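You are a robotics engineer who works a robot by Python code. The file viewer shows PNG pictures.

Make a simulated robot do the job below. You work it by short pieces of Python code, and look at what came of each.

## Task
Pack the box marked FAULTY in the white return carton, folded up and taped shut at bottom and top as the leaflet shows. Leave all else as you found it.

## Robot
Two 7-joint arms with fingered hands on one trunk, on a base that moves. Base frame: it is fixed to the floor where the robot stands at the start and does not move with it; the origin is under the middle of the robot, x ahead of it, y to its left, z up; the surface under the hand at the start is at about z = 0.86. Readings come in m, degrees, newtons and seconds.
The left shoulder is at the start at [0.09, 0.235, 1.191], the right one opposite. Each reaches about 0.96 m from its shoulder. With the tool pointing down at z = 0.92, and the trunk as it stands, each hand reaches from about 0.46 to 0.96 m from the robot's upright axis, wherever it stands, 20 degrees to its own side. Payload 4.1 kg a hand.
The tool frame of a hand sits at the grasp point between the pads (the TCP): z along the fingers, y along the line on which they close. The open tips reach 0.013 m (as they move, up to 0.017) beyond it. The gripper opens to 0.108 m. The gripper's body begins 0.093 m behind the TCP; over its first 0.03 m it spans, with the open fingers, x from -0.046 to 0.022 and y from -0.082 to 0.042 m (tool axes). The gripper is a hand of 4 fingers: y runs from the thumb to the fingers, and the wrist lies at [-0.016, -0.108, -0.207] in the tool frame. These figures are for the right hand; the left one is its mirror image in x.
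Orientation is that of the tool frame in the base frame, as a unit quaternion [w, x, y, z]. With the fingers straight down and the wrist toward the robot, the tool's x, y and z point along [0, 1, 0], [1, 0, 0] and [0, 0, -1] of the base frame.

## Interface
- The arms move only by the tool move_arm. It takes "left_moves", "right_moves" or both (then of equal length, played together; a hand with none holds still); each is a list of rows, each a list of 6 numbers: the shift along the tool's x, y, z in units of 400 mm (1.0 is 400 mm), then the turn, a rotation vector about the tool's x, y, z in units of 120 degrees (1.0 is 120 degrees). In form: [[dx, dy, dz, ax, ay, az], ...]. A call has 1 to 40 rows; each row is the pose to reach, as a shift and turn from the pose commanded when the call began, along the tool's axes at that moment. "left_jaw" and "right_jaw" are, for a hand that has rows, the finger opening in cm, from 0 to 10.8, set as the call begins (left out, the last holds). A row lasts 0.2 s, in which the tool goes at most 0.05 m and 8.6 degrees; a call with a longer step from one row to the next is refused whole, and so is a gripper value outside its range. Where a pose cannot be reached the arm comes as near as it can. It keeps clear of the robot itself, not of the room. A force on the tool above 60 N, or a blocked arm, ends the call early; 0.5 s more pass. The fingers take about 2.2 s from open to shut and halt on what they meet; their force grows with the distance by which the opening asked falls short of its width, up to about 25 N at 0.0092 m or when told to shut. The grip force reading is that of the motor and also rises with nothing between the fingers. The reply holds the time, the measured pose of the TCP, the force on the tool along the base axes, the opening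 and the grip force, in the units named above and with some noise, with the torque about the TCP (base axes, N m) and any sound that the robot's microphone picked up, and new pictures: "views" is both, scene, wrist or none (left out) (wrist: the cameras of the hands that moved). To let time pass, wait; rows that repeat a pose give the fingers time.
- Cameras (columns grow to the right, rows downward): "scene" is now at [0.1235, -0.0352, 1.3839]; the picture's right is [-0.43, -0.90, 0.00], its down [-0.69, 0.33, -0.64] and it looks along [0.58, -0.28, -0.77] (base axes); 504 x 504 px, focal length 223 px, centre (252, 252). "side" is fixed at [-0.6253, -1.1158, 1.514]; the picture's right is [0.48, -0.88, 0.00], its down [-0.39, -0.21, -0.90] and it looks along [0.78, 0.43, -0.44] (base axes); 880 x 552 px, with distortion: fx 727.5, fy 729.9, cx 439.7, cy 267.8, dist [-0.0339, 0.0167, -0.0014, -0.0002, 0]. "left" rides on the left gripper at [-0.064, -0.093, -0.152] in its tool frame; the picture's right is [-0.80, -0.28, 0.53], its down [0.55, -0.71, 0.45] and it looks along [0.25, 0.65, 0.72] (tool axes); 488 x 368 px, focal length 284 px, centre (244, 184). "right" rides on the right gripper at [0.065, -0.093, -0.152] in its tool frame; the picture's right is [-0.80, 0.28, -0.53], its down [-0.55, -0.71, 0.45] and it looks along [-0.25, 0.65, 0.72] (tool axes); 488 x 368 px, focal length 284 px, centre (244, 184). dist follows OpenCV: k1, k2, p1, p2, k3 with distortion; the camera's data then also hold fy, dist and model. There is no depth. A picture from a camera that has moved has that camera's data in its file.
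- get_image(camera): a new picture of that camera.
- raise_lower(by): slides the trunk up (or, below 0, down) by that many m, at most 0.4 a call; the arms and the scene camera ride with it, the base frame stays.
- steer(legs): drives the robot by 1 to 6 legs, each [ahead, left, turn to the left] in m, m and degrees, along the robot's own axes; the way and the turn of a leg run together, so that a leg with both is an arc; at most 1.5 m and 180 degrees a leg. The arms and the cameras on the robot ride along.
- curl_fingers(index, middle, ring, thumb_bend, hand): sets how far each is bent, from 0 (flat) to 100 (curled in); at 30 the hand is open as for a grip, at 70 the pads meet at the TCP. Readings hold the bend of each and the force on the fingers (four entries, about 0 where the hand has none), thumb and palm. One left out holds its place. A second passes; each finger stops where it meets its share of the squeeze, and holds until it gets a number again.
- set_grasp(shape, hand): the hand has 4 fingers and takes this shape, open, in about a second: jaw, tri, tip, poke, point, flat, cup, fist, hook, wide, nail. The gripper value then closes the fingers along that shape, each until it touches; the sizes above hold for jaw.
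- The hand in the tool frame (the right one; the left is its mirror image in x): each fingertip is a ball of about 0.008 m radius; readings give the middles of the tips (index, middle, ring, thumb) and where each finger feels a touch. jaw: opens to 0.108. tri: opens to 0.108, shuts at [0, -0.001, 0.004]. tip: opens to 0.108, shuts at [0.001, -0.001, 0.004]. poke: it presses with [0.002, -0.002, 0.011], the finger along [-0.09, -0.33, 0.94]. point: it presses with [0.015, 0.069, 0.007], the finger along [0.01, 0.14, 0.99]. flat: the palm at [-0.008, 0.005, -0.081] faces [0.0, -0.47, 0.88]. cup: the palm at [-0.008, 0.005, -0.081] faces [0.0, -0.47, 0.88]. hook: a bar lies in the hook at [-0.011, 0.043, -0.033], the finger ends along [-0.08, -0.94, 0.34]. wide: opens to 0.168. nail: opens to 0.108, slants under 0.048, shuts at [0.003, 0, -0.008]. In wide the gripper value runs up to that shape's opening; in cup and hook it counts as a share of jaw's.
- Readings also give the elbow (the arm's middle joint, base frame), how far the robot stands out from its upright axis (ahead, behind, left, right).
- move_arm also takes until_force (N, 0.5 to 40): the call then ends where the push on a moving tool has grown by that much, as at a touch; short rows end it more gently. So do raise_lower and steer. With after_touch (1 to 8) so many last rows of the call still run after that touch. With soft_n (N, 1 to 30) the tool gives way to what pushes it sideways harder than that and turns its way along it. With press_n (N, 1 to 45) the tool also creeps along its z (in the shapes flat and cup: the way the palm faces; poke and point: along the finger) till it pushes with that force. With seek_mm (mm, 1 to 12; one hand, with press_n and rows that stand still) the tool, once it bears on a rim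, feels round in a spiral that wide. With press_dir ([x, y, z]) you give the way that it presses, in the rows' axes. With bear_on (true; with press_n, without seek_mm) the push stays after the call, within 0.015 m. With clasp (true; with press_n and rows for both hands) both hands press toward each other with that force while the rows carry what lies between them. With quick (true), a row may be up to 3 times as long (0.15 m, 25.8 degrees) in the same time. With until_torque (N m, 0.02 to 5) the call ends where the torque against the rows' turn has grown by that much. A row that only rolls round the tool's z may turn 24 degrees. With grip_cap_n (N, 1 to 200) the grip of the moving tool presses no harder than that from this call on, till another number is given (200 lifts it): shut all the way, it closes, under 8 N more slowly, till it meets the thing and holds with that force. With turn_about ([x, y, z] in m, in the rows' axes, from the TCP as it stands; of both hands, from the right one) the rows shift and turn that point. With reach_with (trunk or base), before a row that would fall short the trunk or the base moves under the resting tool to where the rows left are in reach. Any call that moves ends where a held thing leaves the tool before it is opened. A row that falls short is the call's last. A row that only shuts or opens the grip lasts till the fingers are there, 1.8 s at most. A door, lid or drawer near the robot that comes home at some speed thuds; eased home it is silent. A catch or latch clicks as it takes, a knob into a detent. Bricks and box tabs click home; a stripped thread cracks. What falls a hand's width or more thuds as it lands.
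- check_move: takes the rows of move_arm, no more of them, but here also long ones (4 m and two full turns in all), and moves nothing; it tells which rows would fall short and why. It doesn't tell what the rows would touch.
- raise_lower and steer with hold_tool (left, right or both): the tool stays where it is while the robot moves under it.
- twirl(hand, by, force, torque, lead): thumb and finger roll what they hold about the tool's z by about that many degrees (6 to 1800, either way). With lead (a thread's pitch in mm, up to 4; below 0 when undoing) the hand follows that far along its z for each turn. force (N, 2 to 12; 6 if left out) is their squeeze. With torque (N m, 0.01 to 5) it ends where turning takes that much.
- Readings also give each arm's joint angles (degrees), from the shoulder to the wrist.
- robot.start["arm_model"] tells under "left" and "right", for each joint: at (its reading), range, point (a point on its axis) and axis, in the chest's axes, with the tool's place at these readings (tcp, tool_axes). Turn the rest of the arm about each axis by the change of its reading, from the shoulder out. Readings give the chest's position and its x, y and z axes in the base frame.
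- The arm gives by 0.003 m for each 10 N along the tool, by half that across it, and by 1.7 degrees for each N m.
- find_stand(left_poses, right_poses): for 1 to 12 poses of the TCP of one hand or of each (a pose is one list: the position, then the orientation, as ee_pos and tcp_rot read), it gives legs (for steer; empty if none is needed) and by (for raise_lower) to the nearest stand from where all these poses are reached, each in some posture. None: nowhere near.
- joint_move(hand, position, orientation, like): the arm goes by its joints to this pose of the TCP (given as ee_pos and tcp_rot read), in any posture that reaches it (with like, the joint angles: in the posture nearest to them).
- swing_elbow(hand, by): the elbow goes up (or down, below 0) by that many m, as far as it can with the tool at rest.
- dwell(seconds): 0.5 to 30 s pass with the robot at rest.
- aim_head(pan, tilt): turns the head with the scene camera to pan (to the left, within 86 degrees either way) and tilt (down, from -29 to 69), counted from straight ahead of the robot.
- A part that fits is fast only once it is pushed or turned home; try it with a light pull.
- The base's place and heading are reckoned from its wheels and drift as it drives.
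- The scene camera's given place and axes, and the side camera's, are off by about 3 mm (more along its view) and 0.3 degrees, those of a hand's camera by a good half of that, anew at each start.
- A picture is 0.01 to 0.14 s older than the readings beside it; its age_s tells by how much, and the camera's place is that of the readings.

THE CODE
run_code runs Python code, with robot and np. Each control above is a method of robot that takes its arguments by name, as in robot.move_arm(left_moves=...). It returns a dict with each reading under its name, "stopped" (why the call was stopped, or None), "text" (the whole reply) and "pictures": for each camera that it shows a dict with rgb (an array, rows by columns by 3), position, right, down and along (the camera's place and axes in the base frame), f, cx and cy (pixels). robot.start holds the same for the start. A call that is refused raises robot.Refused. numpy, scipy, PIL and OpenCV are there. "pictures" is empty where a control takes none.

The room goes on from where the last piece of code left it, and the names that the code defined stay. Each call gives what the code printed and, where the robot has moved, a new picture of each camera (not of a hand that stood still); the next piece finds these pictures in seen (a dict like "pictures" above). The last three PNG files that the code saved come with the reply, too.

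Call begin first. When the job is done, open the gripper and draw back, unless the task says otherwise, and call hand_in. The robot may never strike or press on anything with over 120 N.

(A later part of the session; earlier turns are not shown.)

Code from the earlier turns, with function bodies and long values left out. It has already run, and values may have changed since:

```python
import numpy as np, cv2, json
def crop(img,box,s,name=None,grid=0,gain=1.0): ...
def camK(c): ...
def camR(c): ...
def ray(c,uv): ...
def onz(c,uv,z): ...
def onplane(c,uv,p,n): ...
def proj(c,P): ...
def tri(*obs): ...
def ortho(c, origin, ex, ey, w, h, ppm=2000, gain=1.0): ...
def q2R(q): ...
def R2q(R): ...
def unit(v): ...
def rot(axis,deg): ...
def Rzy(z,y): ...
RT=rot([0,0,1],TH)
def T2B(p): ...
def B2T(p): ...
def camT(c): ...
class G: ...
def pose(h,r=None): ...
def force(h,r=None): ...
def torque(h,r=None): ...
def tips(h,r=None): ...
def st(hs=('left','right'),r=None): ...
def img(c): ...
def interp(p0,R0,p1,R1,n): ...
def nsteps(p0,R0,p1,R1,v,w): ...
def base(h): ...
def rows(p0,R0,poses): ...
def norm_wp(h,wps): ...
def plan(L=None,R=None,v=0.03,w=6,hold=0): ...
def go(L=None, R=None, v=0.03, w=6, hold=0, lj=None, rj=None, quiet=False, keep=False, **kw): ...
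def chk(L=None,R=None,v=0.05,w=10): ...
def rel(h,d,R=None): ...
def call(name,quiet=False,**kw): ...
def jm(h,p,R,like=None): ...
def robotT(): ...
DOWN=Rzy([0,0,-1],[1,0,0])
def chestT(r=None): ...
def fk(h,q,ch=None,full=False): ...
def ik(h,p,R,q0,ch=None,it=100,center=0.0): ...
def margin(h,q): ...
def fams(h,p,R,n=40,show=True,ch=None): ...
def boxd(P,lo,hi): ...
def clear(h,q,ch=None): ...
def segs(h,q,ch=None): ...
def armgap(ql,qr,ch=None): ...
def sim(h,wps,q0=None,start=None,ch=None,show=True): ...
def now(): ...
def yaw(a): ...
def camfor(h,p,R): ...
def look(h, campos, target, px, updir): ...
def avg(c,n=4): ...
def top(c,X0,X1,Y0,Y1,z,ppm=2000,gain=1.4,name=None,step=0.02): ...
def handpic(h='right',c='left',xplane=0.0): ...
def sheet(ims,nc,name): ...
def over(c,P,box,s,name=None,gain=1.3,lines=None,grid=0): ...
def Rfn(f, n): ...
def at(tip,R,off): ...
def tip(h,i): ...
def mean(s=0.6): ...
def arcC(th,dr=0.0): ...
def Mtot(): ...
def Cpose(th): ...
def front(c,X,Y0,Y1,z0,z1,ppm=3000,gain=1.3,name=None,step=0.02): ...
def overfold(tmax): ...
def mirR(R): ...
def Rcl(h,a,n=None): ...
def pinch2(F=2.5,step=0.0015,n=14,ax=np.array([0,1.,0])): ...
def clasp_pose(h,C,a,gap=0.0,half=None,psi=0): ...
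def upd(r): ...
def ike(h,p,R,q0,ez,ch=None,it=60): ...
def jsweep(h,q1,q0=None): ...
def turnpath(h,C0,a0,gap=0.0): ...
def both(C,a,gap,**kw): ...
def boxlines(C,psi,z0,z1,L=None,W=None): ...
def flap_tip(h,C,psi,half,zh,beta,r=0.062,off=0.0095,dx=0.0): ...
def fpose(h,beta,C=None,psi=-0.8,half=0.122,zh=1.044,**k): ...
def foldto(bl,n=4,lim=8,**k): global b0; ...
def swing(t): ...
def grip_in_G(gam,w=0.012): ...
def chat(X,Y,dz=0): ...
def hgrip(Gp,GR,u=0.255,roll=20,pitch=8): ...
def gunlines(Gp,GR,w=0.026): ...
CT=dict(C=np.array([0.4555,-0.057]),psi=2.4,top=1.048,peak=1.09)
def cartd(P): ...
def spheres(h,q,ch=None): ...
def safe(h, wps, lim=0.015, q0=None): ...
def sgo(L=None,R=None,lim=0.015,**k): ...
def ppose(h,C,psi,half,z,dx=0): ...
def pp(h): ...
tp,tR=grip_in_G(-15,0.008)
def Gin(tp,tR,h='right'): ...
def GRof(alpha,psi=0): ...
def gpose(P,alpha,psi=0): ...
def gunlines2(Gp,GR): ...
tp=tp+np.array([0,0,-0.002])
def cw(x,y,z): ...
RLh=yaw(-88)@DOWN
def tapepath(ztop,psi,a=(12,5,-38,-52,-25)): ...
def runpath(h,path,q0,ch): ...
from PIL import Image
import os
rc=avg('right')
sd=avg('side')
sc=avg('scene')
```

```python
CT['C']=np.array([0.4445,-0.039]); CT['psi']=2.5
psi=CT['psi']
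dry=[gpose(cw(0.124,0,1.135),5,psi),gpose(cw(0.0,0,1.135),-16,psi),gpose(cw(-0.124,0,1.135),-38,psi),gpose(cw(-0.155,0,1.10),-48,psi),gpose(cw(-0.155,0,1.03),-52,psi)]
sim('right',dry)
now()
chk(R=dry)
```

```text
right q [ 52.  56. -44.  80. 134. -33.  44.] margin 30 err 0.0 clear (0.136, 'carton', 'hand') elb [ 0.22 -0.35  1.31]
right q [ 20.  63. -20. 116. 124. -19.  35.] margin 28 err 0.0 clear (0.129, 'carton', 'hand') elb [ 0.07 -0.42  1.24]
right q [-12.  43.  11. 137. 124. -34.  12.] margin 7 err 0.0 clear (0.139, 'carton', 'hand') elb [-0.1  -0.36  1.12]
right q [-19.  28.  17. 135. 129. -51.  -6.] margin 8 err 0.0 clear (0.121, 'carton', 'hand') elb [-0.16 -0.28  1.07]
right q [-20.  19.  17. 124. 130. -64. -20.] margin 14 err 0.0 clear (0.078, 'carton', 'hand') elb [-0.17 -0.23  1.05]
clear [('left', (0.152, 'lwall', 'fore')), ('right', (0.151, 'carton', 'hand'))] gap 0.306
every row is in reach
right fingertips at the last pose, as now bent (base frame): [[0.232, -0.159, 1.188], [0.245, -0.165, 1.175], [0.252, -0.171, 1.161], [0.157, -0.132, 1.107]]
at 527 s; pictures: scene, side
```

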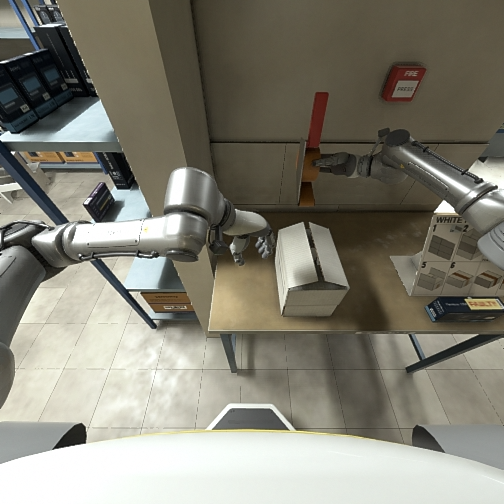

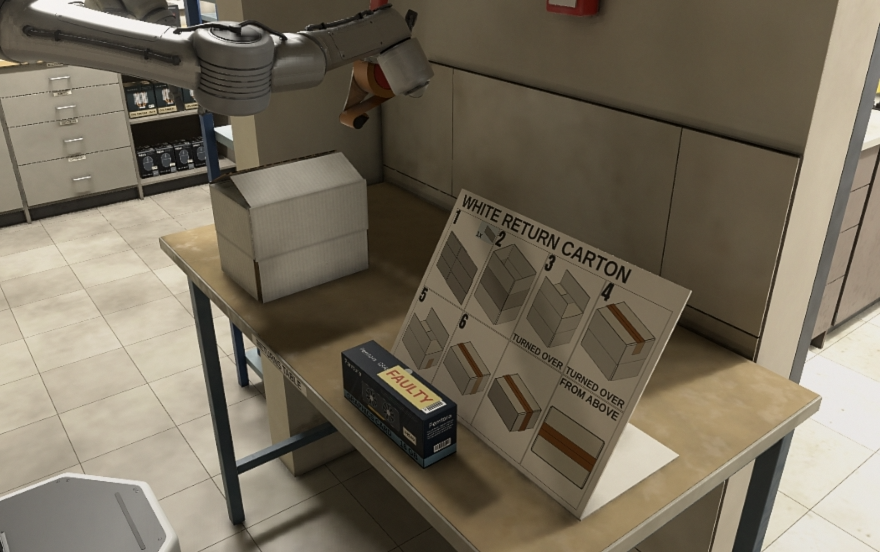

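```python
dry=[gpose(cw(0.124,0,1.128),5,psi),gpose(cw(0.0,0,1.128),-16,psi),gpose(cw(-0.124,0,1.128),-38,psi)]
go(R=dry[:2],v=0.02,w=4,until_force=6)
go(R=dry[2:],v=0.02,w=4,until_force=6)
now()
```

```text
t 536.8 stopped: None
  right p [ 0.4748 -0.046   1.2539] z [-0.04  1.    0.01] y [1.   0.04 0.02] F [-0.5  0.8 -4.2] Tq [-0.03 -0.03 -0.01] open 0.0939 grip 24.7 ff [21.2, 15.3, 5.4, 0.1, 41.3, 0.0]
     q [23.7, 66.6, -25.1, 114.3, 139.2, -16.7, 22.3] elbow [ 0.076 -0.433  1.262]
  | right_touch: [[0.0094, 0.0493, 0.0043], [-0.0081, 0.0543, 0.0038], [-0.0249, 0.0506, -0.0001], [-0.0061, -0.0528, -0.0152]]
  | right joints allow a turn about the tool's z of: [170.0, -150.0]
  err right [ 0.0016  0.0007 -0.0005] 0.3
t 544.3 stopped: None
  right p [ 0.3001 -0.0523  1.2533] z [-0.04  1.   -0.01] y [0.92 0.04 0.39] F [ 0.7  0.4 -3.4] Tq [-0.05 -0.04 -0.01] open 0.0938 grip 25.2 ff [20.8, 15.0, 5.3, 0.0, 42.2, 0.1]
     q [-11.8, 53.1, 5.6, 134.4, 139.9, -26.7, -3.2] elbow [-0.1   -0.403  1.169]
  | right_touch: [[0.0091, 0.0483, 0.0044], [-0.008, 0.0544, 0.0042], [-0.0249, 0.0514, 0.0012], [-0.0064, -0.0522, -0.0153]]
  | right joints allow a turn about the tool's z of: [60.0, -200.0]
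  err right [ 0.0002  0.002  -0.0025] 0.5
clear [('left', (0.151, 'lwall', 'fore')), ('right', (0.137, 'carton', 'hand'))] gap 0.237
at 544 s; pictures: scene, right, side
```

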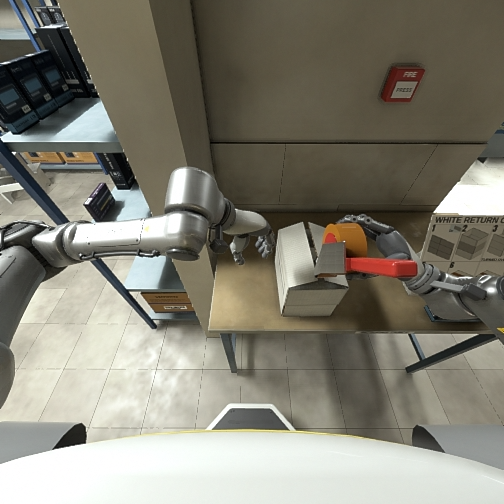

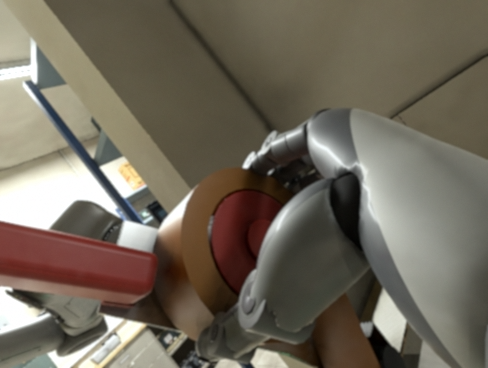

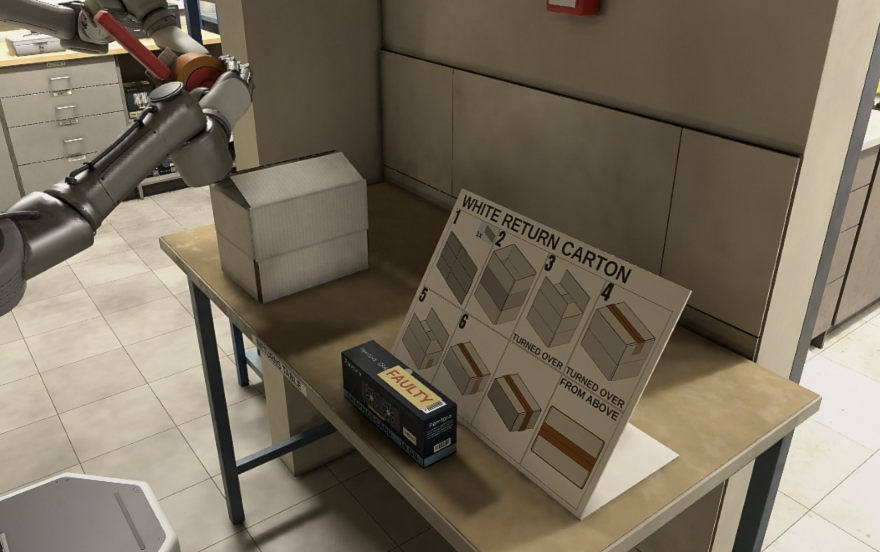

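```python
dry=[gpose(cw(-0.160,0,1.10),-47,psi),gpose(cw(-0.160,0,1.0),-52,psi)]
go(R=dry,v=0.02,w=4,until_force=5)
now()
sc=avg('scene'); crop(sc['rgb'],(250,190,450,390),5,name='/tmp/c.png',gain=1.2)
```

```text
t 551.6 stopped: None
  right p [ 0.2316 -0.0574  1.1212] z [-0.05  1.    0.  ] y [0.8  0.03 0.6 ] F [-0.1  0.2 -4.1] Tq [-0.02 -0.02 -0.01] open 0.0934 grip 25.1 ff [20.5, 14.5, 5.3, 0.1, 42.5, 0.1]
     q [-21.2, 29.6, 8.2, 118.8, 142.2, -58.6, -34.3] elbow [-0.174 -0.285  1.081]
  | right_touch: [[0.0086, 0.0497, 0.0043], [-0.0076, 0.053, 0.0031], [-0.0249, 0.0506, -0.0002], [-0.0059, -0.0514, -0.0154]]
  | right joints allow a turn about the tool's z of: [220.0, -160.0]
  err right [-0.0021 -0.0002  0.0023] 0.3
clear [('left', (0.151, 'lwall', 'fore')), ('right', (0.074, 'carton', 'hand'))] gap 0.292
at 552 s; pictures: scene, right, side, c.png
```

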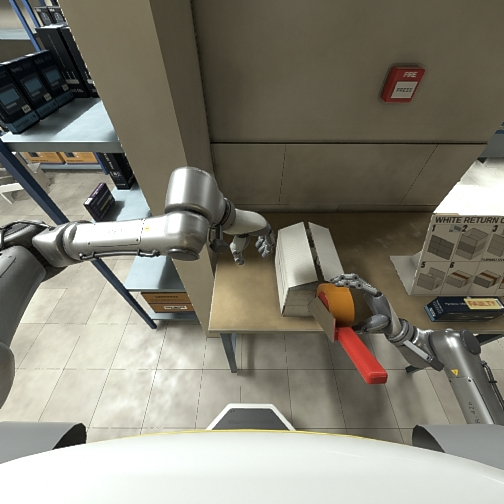

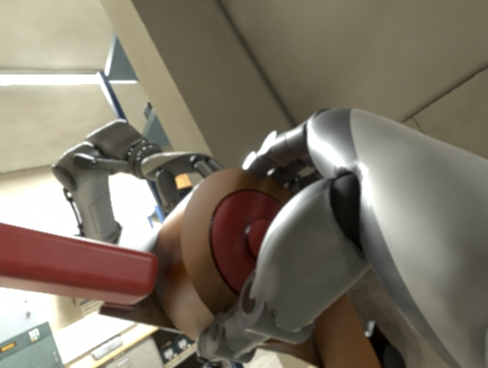

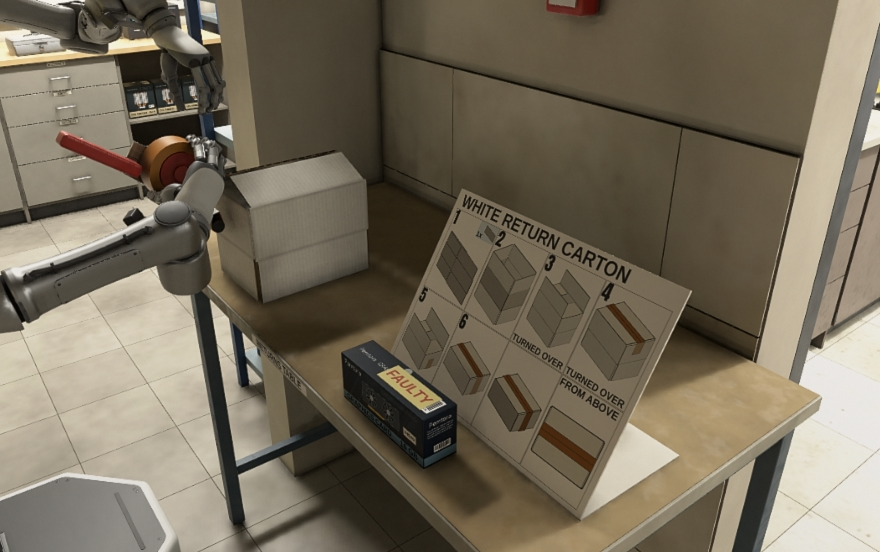

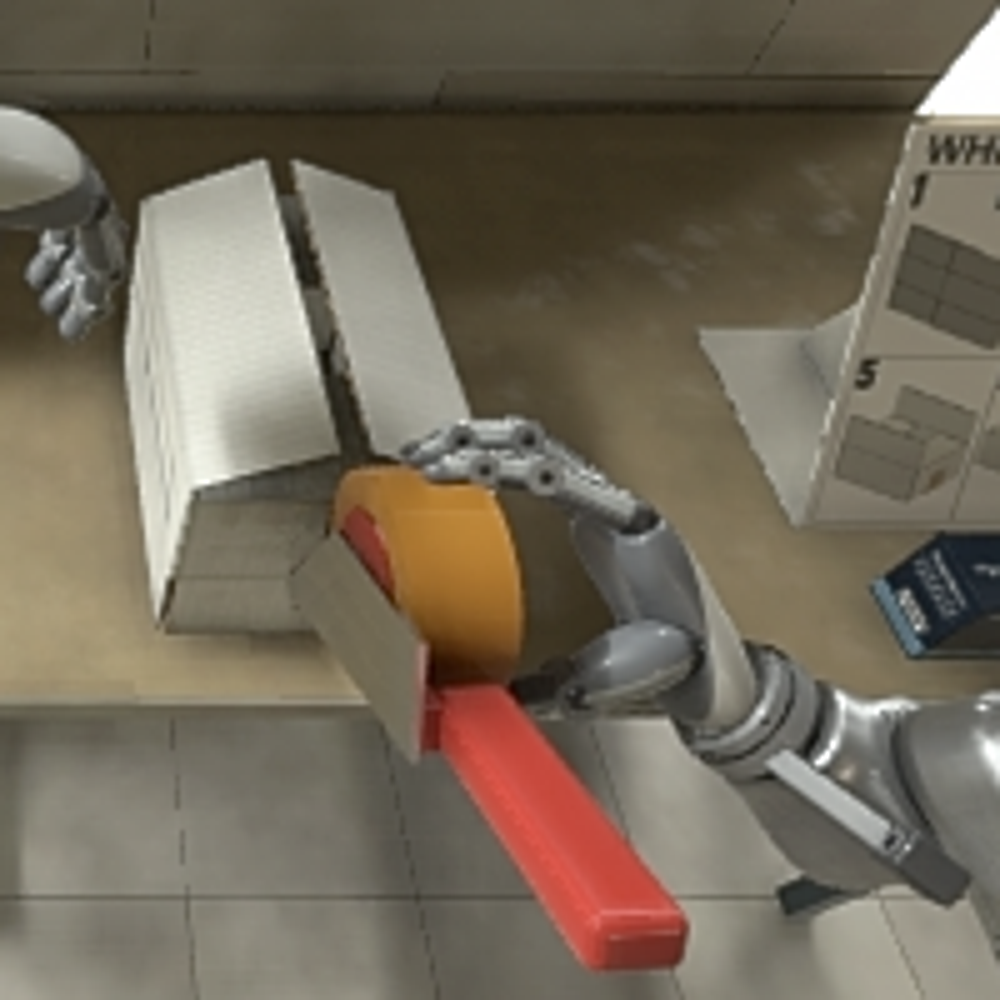

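```python
back=[gpose(cw(-0.160,0,1.10),-47,psi),gpose(cw(-0.124,0,1.128),-38,psi),gpose(cw(0.0,0,1.128),-16,psi),gpose(cw(0.124,0,1.128),5,psi),gpose(cw(0.165,0,1.12),12,psi)]
go(R=back,v=0.02,w=4)
now()
print(RLh)
sim('left',[(cw(-0.088,0,1.125),RLh),(cw(-0.088,0,1.058),RLh)])
print(tips('left'))
```

```text
t 558.4 stopped: None
  right p [ 0.6943 -0.038   1.2177] z [-0.04  1.    0.  ] y [ 0.89  0.04 -0.45] F [ 0.5 -0.4 -3.7] Tq [-0.05 -0.07 -0.04] open 0.0932 grip 24.9 ff [20.4, 15.0, 6.4, 0.0, 39.8, 0.0]
     q [58.8, 47.5, -45.3, 60.6, 133.0, -43.3, 44.1] elbow [ 0.261 -0.305  1.307]
  | right_touch: [[0.0095, 0.0492, 0.0044], [-0.0082, 0.0541, 0.0036], [-0.0252, 0.0507, -0.0006], [-0.0062, -0.0525, -0.0142]]
  | right joints allow a turn about the tool's z of: [40.0, -50.0]
  err right [ 0.0003 -0.0009 -0.0006] 0.1
clear [('left', (0.152, 'lwall', 'fore')), ('right', (0.147, 'carton', 'hand'))] gap 0.298
[[ 0.9994  0.0349  0.    ]
 [ 0.0349 -0.9994  0.    ]
 [ 0.      0.     -1.    ]]
left q [ 69.  19. -68. 108.  66. -62.  10.] margin 12 err 0.0 clear (0.1, 'carton', 'hand') elb [0.31 0.4  1.29]
left q [ 64.  17. -73. 104.  61. -57.   7.] margin 38 err 0.0 clear (0.033, 'carton', 'hand') elb [0.3  0.4  1.25]
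[[0.348  0.1132 1.1654]
 [0.3635 0.1217 1.1649]
 [0.3789 0.1296 1.1683]
 [0.3268 0.1711 1.1664]]
at 558 s; pictures: scene, right, side
```

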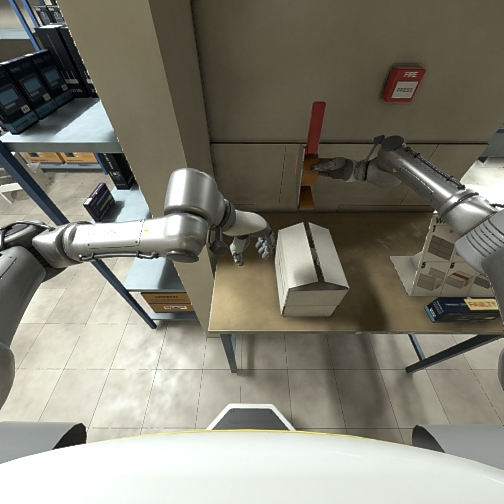

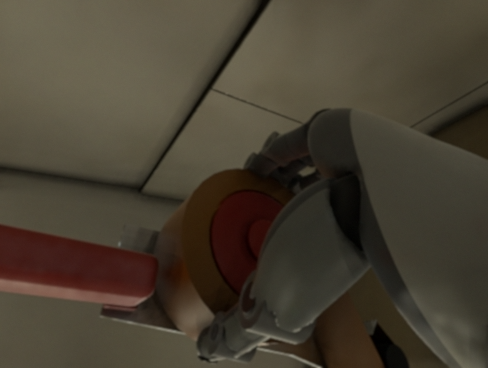

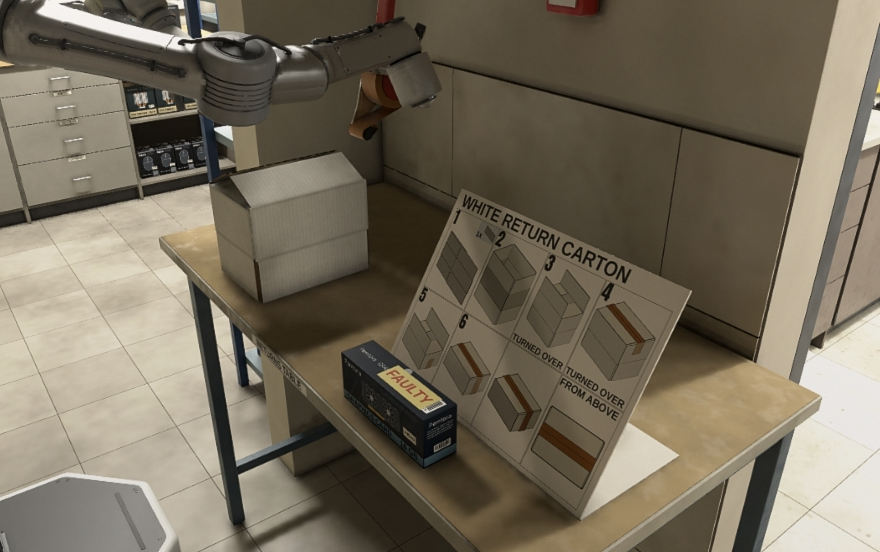

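```python
go(L=[(np.array([0.345,0.09,1.15]),yaw(-75)@DOWN),(cw(-0.088,0,1.125),RLh)],v=0.02,w=5,quiet=True)
m=mean(); 
go(L=(cw(-0.088,0,1.062),RLh),v=0.004,keep=True,until_force=13)
print(tips('left'))
```

```text
t 566.2 stopped: None
  left p [ 0.3575 -0.0414  1.0646] z [ 0. -0. -1.] y [ 0.04 -1.    0.  ] F [-0.4  0.1  7.3] Tq [ 0.03 -0.01  0.01] open 0.0435 grip 0.1 ff [0.7, 2.5, 0.1, 0.1, 3.6, 0.0]
     q [62.6, 17.0, -70.2, 105.0, 60.0, -60.2, 7.3] elbow [0.295 0.402 1.242]
  | left_touch: [[-0.0125, 0.0305, 0.0132], [0.012, 0.0285, 0.0131], -, [-0.0011, -0.0344, 0.013]]
  | right_touch: [[0.0086, 0.049, 0.0041], [-0.0084, 0.0535, 0.0039], [-0.0252, 0.0503, 0.0004], [-0.0057, -0.0525, -0.0143]]
  | left joints allow a turn about the tool's z of: [180.0, -100.0]
  err left [0.0009 0.0014 0.0026] 0.4
[[ 0.3508 -0.0712  1.0607]
 [ 0.3682 -0.0693  1.0608]
 [ 0.3858 -0.0713  1.0638]
 [ 0.3585 -0.011   1.0616]]
at 566 s; pictures: scene, left, side
```

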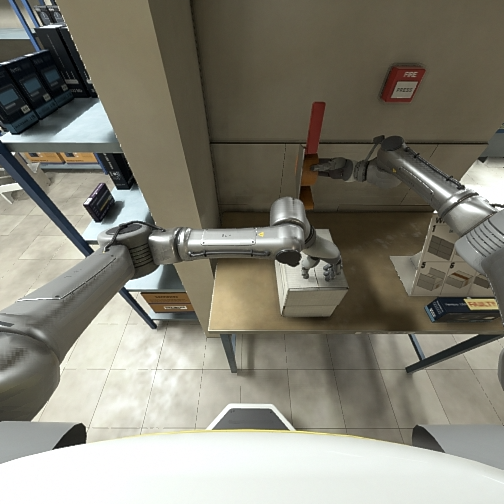

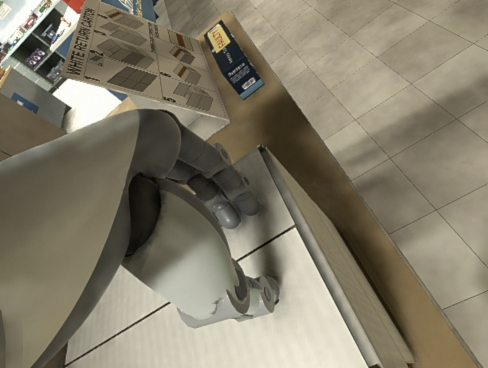

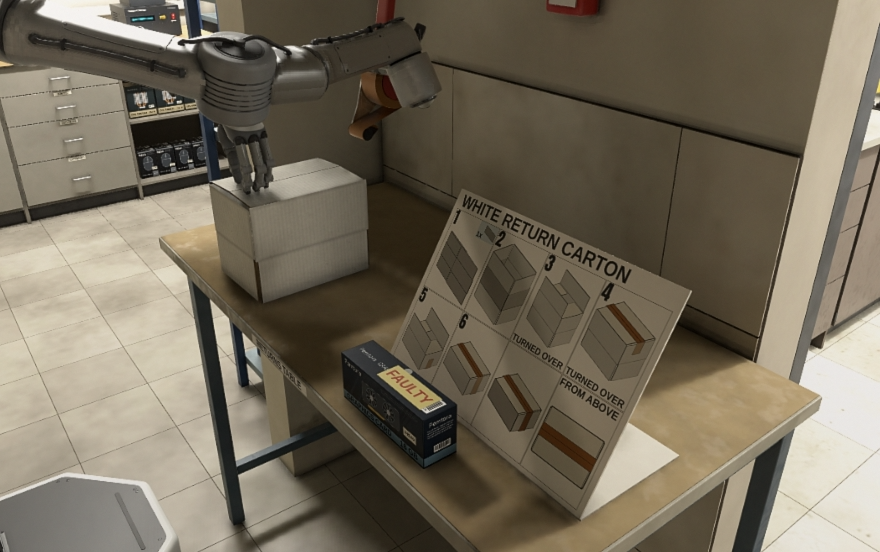

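```python
for i in range(5):
    go(L=rel('left',[0,0,-0.002]),keep=True,hold=3,quiet=True)
    F=force('left'); print(G.cmd['left'][0],pose('left')[0],F.round(1),G.last['left_finger forces'],tips('left')[:,2])
    if F[2]>12.5: break
lc=avg('left'); 
Image.fromarray(lc['rgb']).resize((976,736),Image.LANCZOS).save('/tmp/l.png')
sd=avg('side'); crop(sd['rgb'],(190,110,400,320),4.5,name='/tmp/s.png',gain=1.3)
```

```text
[ 0.3566 -0.0428  1.06  ] [ 0.3574 -0.042   1.0638] [ 0.3 -1.5  7.5] [0.0, 2.9, 0.0, 0.0, 3.9, 0.1] [1.0599 1.0591 1.063  1.0609]
[ 0.3566 -0.0428  1.058 ] [ 0.3577 -0.0417  1.0612] [ 0.9 -1.5  7. ] [0.3, 4.5, 0.0, 0.1, 3.2, 0.1] [1.0571 1.0568 1.0604 1.0588]
[ 0.3566 -0.0428  1.056 ] [ 0.3578 -0.0416  1.0609] [-0.9 -0.4 11.5] [4.4, 0.8, 0.1, 0.1, 6.5, 0.1] [1.0578 1.0577 1.0599 1.058 ]
[ 0.3566 -0.0428  1.054 ] [ 0.3569 -0.0424  1.0615] [ 2.3 -1.4 14.2] [8.5, 0.0, 0.0, 0.0, 5.7, 0.0] [1.0579 1.0579 1.0608 1.0592]
at 571 s; pictures: scene, left, side, l.png, s.png
```

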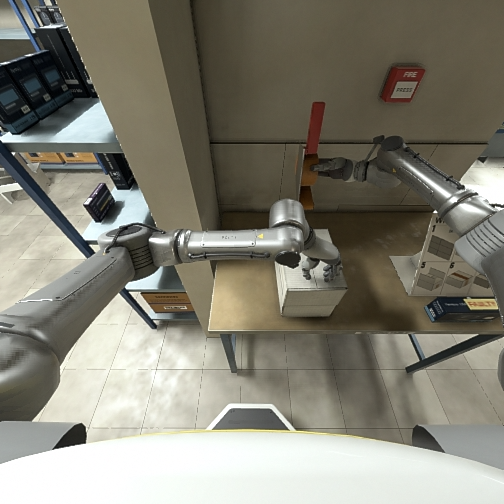

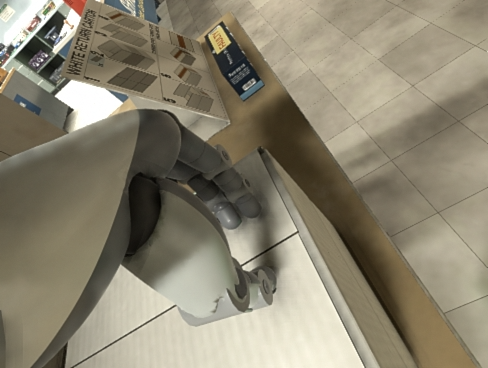

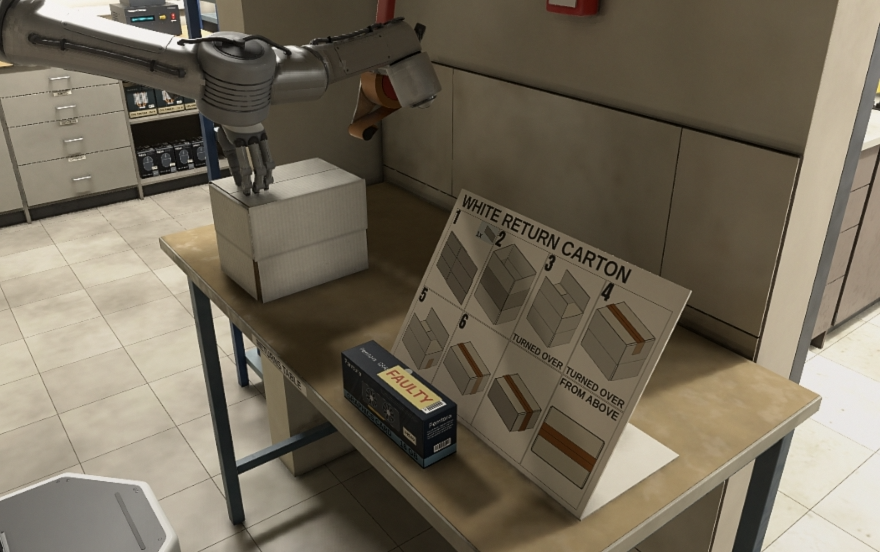

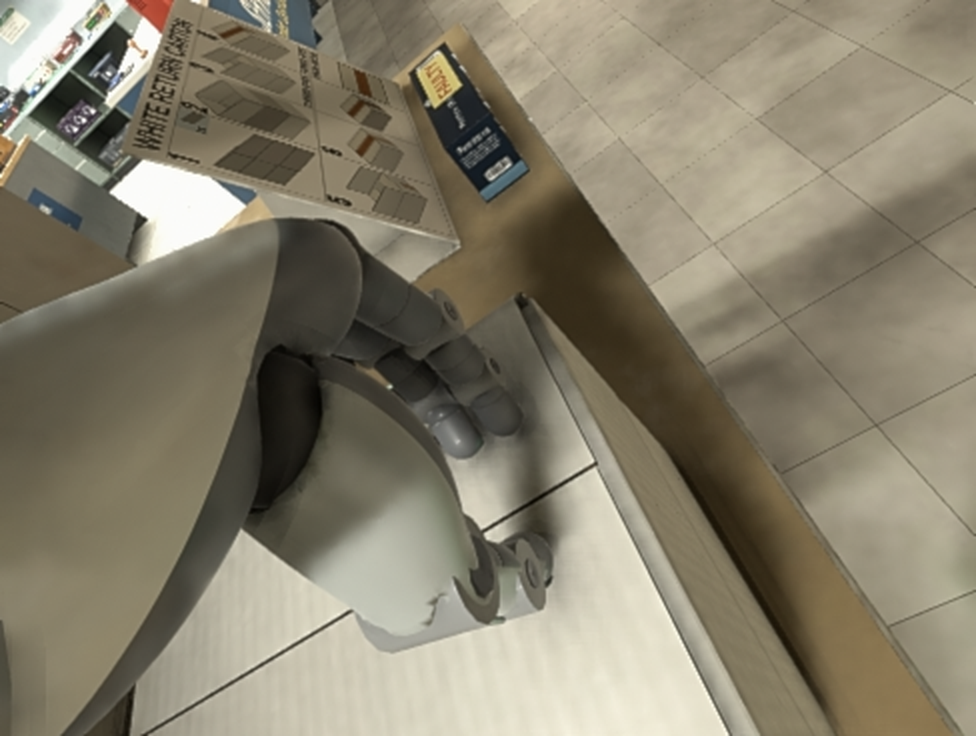

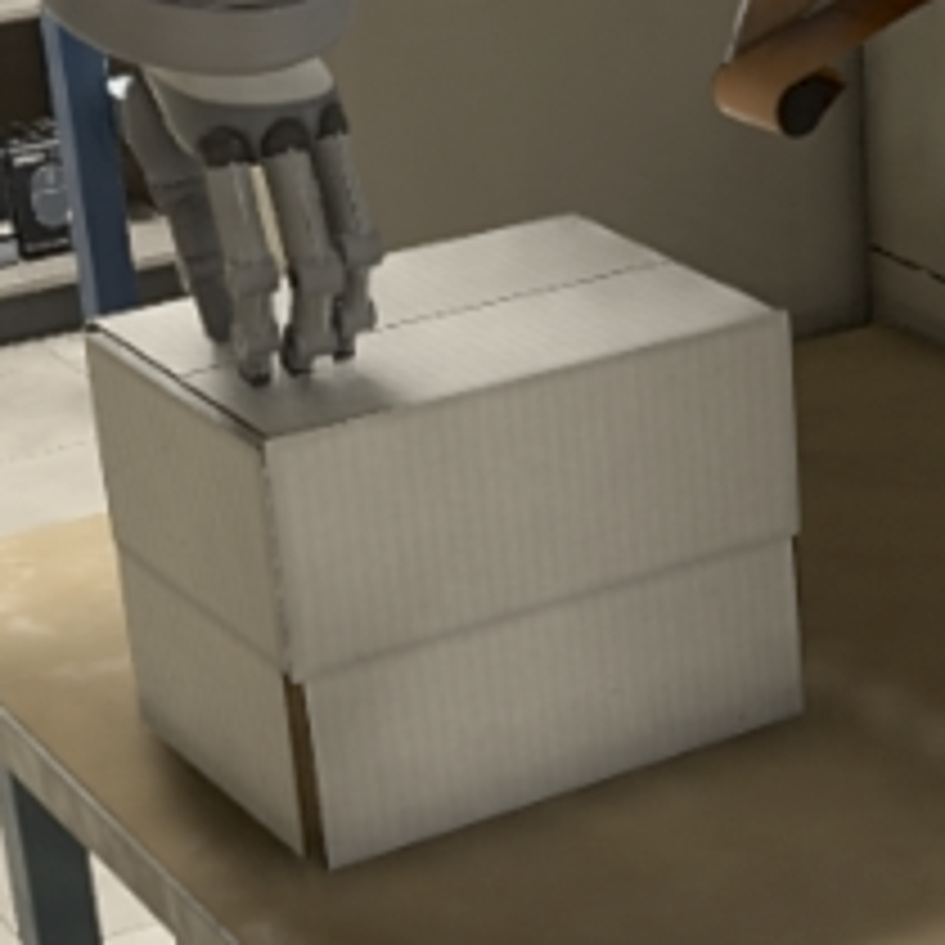

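```python
top(lc,0.30,0.60,-0.16,0.08,1.048,ppm=3000,name='/tmp/t1.png',gain=1.0)
top(sd,0.30,0.60,-0.16,0.08,1.048,ppm=3000,name='/tmp/t2.png')
print(cw(-0.124,0,1.048),cw(0.124,0,1.048))
# gun roller seen by side & scene cams
sc=avg('scene')
p,R=pose('right'); GR=R@tR.T; GP=p-GR@tp
print('roller',GP,'axis',GR[:,2])
e=[GP+GR@np.array([0,0,w]) for w in(-0.024,0.024)]
print(proj(sd,e),proj(sc,e))
over(sc,np.array(e+[GP]),(280,170,340,230),12,name='/tmp/c.png')
```

```text
[ 0.3206 -0.0444  1.048 ] [ 0.5684 -0.0336  1.048 ]
roller [ 0.6087 -0.0324  1.1206] axis [ 0.0432 -0.9991 -0.0021]
[[349.1897 124.3703]
 [362.4845 129.4466]] [[298.514  204.9945]
 [312.4993 204.7267]]
at 571 s; pictures: t1.png, t2.png, c.png
```

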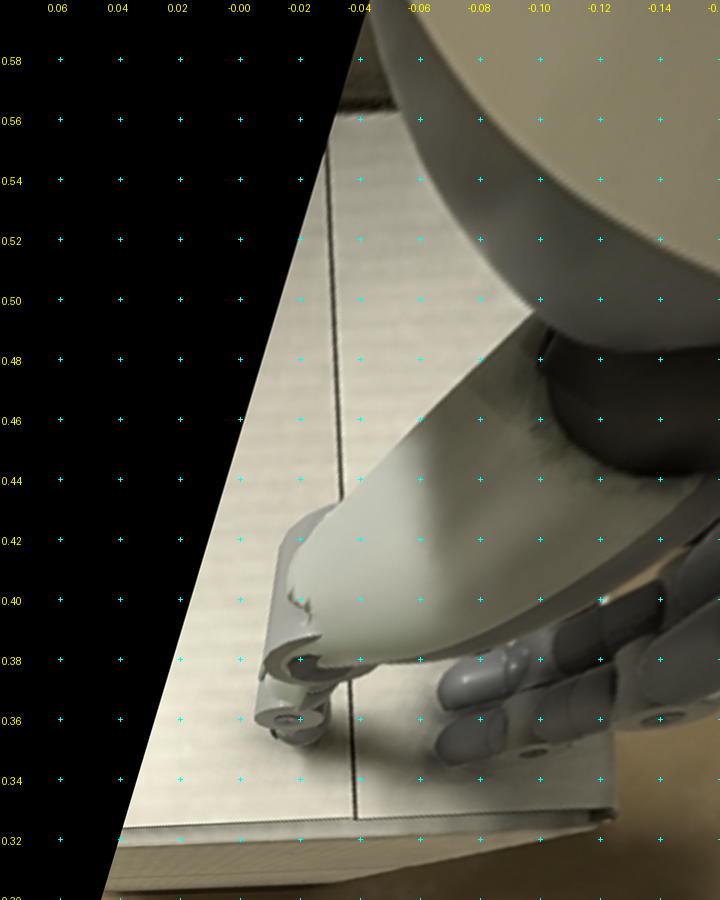

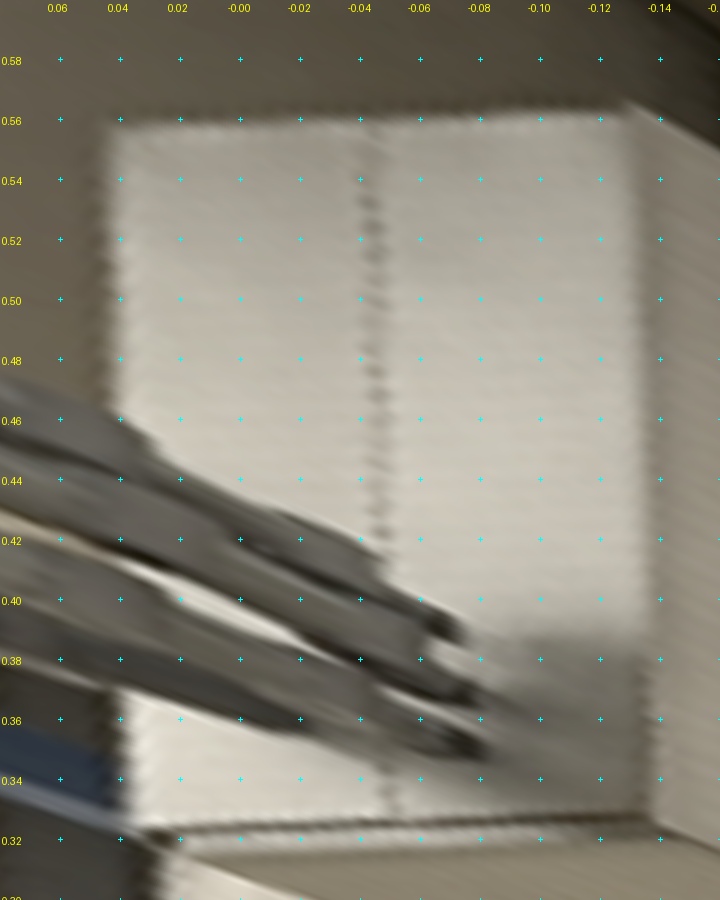

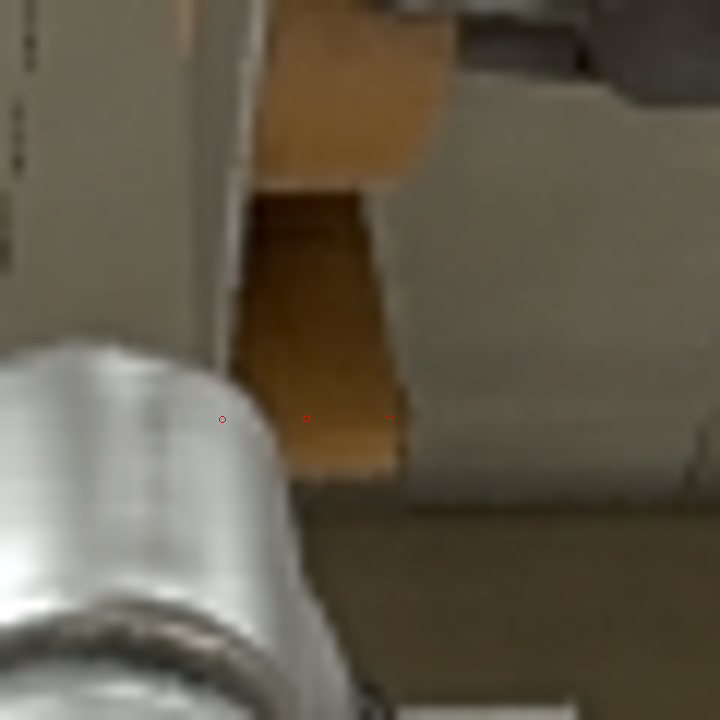

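```python
CT['C']=np.array([0.4445,-0.035]); CT['psi']=2.4; psi=2.4
def gstate():
    p,R=pose('right'); GR=R@tR.T; GP=p-GR@tp
    Y=yaw(CT['psi']); c=Y.T@(GP-np.r_[CT['C'],0]); u=Y.T@GR[:,1]
    F=Y.T@force('right')+np.array([0,0,3.8]); T=Y.T@torque('right')
    return c,np.degrees(np.arctan2(u[0],u[2])),F,T
def gst(tag=''):
    c,a,F,T=gstate(); r=G.last
    snd=[l for l in r['text'].split('\n') if any(k in l.lower() for k in('sound','heard','microphone'))]
    print(tag,'t%.1f'%r['time'],'roller',c.round(4),'a %.1f'%a,'F',F.round(1),'Tq',T.round(2),'| L',force('left').round(1),'open',r['right_opening'],r['stopped'] or '',snd or '')
def gm(pts,v=0.004,w=2,hold=3,y=0.0,**kw):
    r=go(R=[gpose(cw(x,y,z),a,CT['psi']) for x,z,a in pts],v=v,w=w,hold=hold,keep=True,quiet=True,**kw); gst(str(np.round(pts[-1],4))); return r
sim('right',[gpose(cw(0.160,0,0.996),12,psi),gpose(cw(0.136,0,0.996),12,psi)])
gm([(0.160,0.996,12)],v=0.015,until_force=5)
gm([(0.146,0.996,12)],until_force=4)
print(G.last['text'])
```

```text
right q [ 53.  33. -30.  40. 123. -53.  28.] margin 34 err 0.0 clear (0.069, 'carton', 'hand') elb [ 0.27 -0.23  1.24]
right q [ 47.  37. -31.  54. 122. -48.  35.] margin 42 err 0.0 clear (0.053, 'carton', 'hand') elb [ 0.24 -0.27  1.22]
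[ 0.16   0.996 12.   ] t578.2 roller [ 0.1619 -0.001   0.9956] a 12.0 F [-0.4 -0.5 -0.8] Tq [-0.03 -0.06  0.01] | L [ 0.9 -1.  14.7] open 0.0932  
[ 0.146  0.996 12.   ] t580.1 roller [0.1485 0.     0.996 ] a 12.0 F [0.3 0.6 0.4] Tq [-0.03 -0.02 -0.01] | L [ 0.7 -1.3 14.5] open 0.0932  
time: 580.1
left_ee_pos: [0.308, -0.1847, 1.0614]
left_tcp_rot: [0.004, 0.982, -0.19, -0.001]
left_force: [0.1, -1.5, 14.5]
left_mean force: [-0.1, -1.73, 14.29]
left_ft_torque: [-0.01, 0.13, 0.02]
left_opening: 0.0421
left_grip_force: 1.1
left_shape: jaw
left_bend: [56.0, 54.0, 53.0, 55.0]
left_finger forces: [8.3, 0.0, 0.0, 0.1, 6.2, 0.1]
left_fingertips: [[-0.0092, 0.0273, 0.0039], [0.009, 0.029, 0.0039], [0.0271, 0.031, 0.001], [0.0023, -0.0255, 0.0026]]
left_touch: [[-0.013, 0.0285, 0.0128], -, -, [-0.0024, -0.0275, 0.0115]]
left_joint angles: [62.2, 17.0, -70.2, 104.9, 59.8, -59.8, 7.1]
left_elbow: [0.4345, 0.2511, 1.2363]
right_ee_pos: [0.6039, -0.309, 1.0943]
right_tcp_rot: [-0.523, 0.661, 0.249, 0.477]
right_force: [0.5, 0.4, -3.4]
right_mean force: [-0.27, 0.0, -4.19]
right_ft_torque: [-0.04, -0.01, -0.01]
right_opening: 0.0932
right_grip_force: 24.7
right_shape: wide
right_bend: [37.0, 33.0, 35.0, 36.0]
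right_finger forces: [19.9, 15.1, 6.1, 0.0, 39.2, 0.1]
right_fingertips: [[0.0099, 0.0526, 0.0036], [-0.0086, 0.0584, 0.0045], [-0.0255, 0.0563, 0.0001], [-0.0069, -0.0568, 0.0018]]
right_touch: [[0.0092, 0.0487, 0.0038], [-0.008, 0.0534, 0.0038], [-0.0249, 0.051, -0.0003], [-0.0064, -0.0523, -0.0141]]
right_joint angles: [52.1, 39.0, -41.7, 48.9, 135.3, -46.4, 28.4]
right_elbow: [0.122, -0.3483, 1.2439]
right joints allow a turn about the tool's z of: [40.0, -30.0]
trunk travel left (down, up): [-0.904, 0.036]
robot x, y, heading: [-0.0671, 0.1858, -23.6]
stands out: [0.886, 0.289, 0.325, 0.495]
chest position: [-0.062, 0.1819, 1.3951]
chest axes: [[0.9167, -0.3995, -0.0043], [0.3995, 0.9167, 0.0013], [0.0034, -0.003, 1.0]]
head pan, tilt: [0.1, 50.0]
at 580 s; pictures: scene, right, side
```

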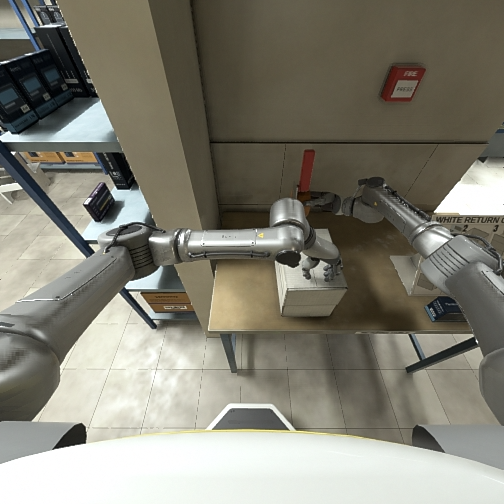

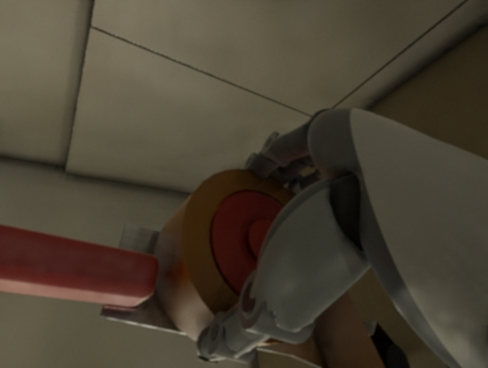

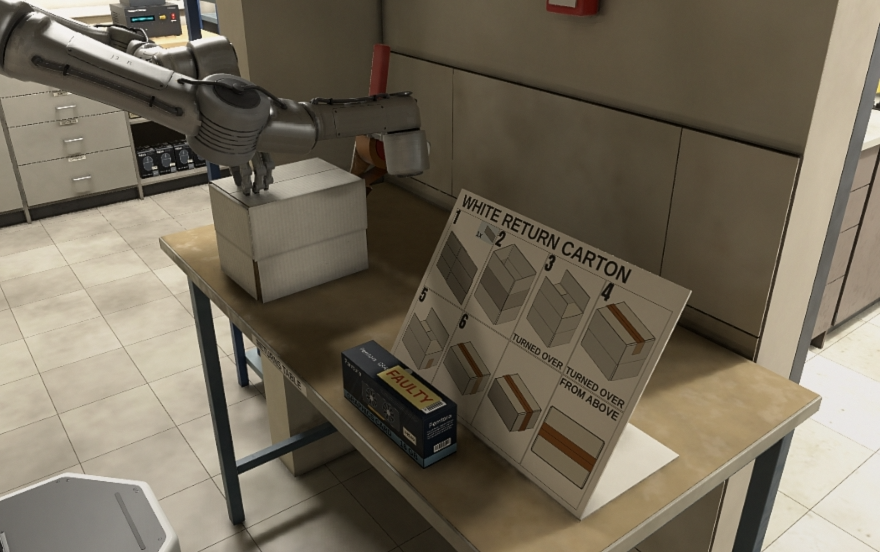

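```python
def mforce(h):
    r=G.last
    return RT.T@np.array(r.get(h+'_mean force',r[h+'_force']))
def gstate():
    p,R=pose('right'); GR=R@tR.T; GP=p-GR@tp
    Y=yaw(CT['psi']); c=Y.T@(GP-np.r_[CT['C'],0]); u=Y.T@GR[:,1]
    F=Y.T@mforce('right')+np.array([0,0,3.9]); T=Y.T@torque('right')
    return c,np.degrees(np.arctan2(u[0],u[2])),F,T
def extra():
    known=('time','left_','right_','trunk travel','robot x','stands out','chest ','head pan','right joints','left joints')
    return [l for l in G.last['text'].split('\n') if l.strip() and not l.startswith(known)]
def gst(tag=''):
    c,a,F,T=gstate(); r=G.last
    print(tag,'t%.1f'%r['time'],'rl',c.round(4),'a %.1f'%a,'F',F.round(1),'Tq',T.round(2),'| L',mforce('left').round(1),'op',r['right_opening'],r['stopped'] or '',extra() or '')
x=0.146
while x>0.122:
    x-=0.002
    gm([(x,0.996,12)],hold=4)
    if gstate()[2][0]>4.5: break
xw=x
```

```text
[ 0.144  0.996 12.   ] t582.4 rl [ 0.147  -0.0001  0.9952] a 12.0 F [ 0.1 -0.2 -0.4] Tq [-0.03 -0.01 -0.01] | L [ 0.5 -1.7 14.6] op 0.0932  
[ 0.142  0.996 12.   ] t583.9 rl [0.1438 0.0008 0.9951] a 12.0 F [-0.1 -0.1 -0.3] Tq [-0.01 -0.03  0.  ] | L [ 0.8 -1.4 14.5] op 0.0932  
[ 0.14   0.996 12.   ] t585.4 rl [0.1423 0.0008 0.9959] a 12.0 F [-0.  -0.  -0.3] Tq [-0.04 -0.04  0.02] | L [ 0.9 -1.3 14.4] op 0.0932  
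[ 0.138  0.996 12.   ] t586.9 rl [ 0.1395 -0.0006  0.9947] a 12.0 F [-0.1 -0.2 -0.5] Tq [-0.02 -0.03  0.  ] | L [ 0.6 -1.4 14.8] op 0.0932  
[ 0.136  0.996 12.   ] t588.4 rl [0.1375 0.0001 0.9943] a 12.0 F [-0.1  0.1 -0.4] Tq [-0.02 -0.06  0.01] | L [ 0.6 -1.1 14.6] op 0.0932  
[ 0.134  0.996 12.   ] t589.9 rl [ 0.1367 -0.0007  0.9939] a 12.0 F [-0.3 -0.  -0.2] Tq [-0.06 -0.03  0.01] | L [ 0.7 -1.2 14.7] op 0.0932  
[ 0.132  0.996 12.   ] t591.4 rl [ 0.1336 -0.0005  0.9955] a 12.1 F [ 1.  -0.1 -0.4] Tq [-0.04 -0.1  -0.05] | L [ 0.3 -1.4 14.5] op 0.0932  
[ 0.13   0.996 12.   ] t592.9 rl [ 0.1339 -0.0001  0.9941] a 11.5 F [ 2.3 -0.2  0.3] Tq [-0.02 -0.29 -0.06] | L [-0.1 -1.3 14.6] op 0.0932  
[ 0.128  0.996 12.   ] t594.4 rl [0.132  0.     0.9951] a 11.3 F [4.1 0.  0.4] Tq [-0.05 -0.4  -0.07] | L [ 0.1 -1.1 15.2] op 0.0932  
[ 0.126  0.996 12.   ] t595.9 rl [0.1304 0.0001 0.9938] a 11.0 F [ 5.8 -0.2  0.4] Tq [-0.02 -0.57 -0.14] | L [-0.6 -0.9 15. ] op 0.0931
at 596 s; pictures: scene, right, side
```

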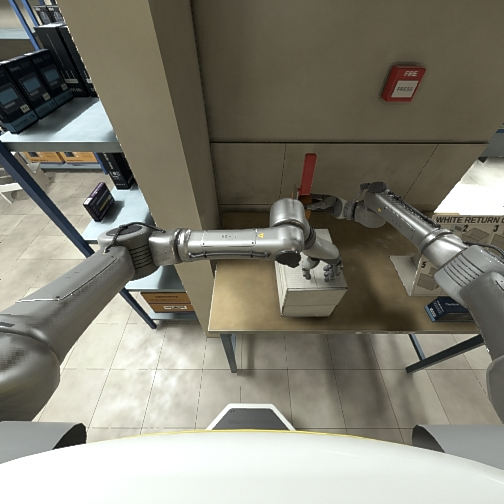

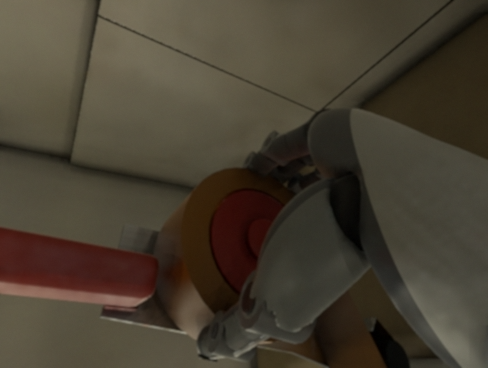

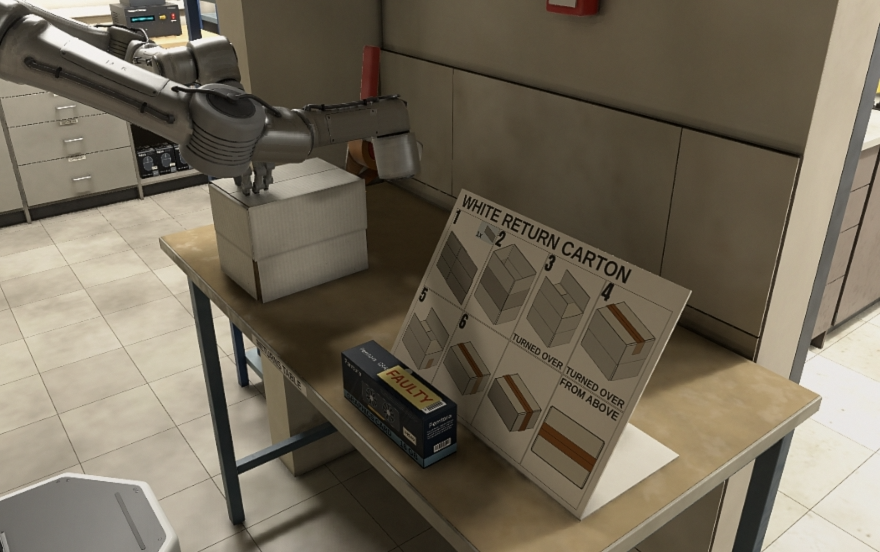

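```python
for z in (1.001,1.008,1.016,1.024):
    gm([(0.1265,z,12)],v=0.002,hold=3)
    F=gstate()[2]
    if abs(F[2])>9 or F[0]>10: break
sd=avg('side'); crop(sd['rgb'],(300,110,440,250),6,name='/tmp/s.png',gain=1.5)
```

```text
[ 0.1265  1.001  12.    ] t597.6 rl [0.1312 0.0003 0.9999] a 11.3 F [ 4.6  0.1 -0.8] Tq [-0.07 -0.58 -0.07] | L [-1.7 -1.3 15. ] op 0.0931  
[ 0.1265  1.008  12.    ] t599.5 rl [ 0.1311 -0.0015  1.0051] a 11.0 F [ 4.9  0.1 -0.4] Tq [-0.06 -0.61 -0.09] | L [-1.9 -0.8 15.1] op 0.0931  ['heard: rip']
[ 0.1265  1.016  12.    ] t601.4 rl [0.1301 0.0005 1.0133] a 10.9 F [ 5.5  0.  -0.3] Tq [-0.08 -0.67 -0.15] | L [-2.3 -0.8 15.4] op 0.0931  
[ 0.1265  1.024  12.    ] t603.3 rl [0.1302 0.0002 1.0234] a 11.1 F [ 4.6  0.1 -1.1] Tq [-0.06 -0.58 -0.09] | L [-2.1 -0.9 15.4] op 0.0931  ['heard: rip']
at 603 s; pictures: scene, right, side, s.png
```

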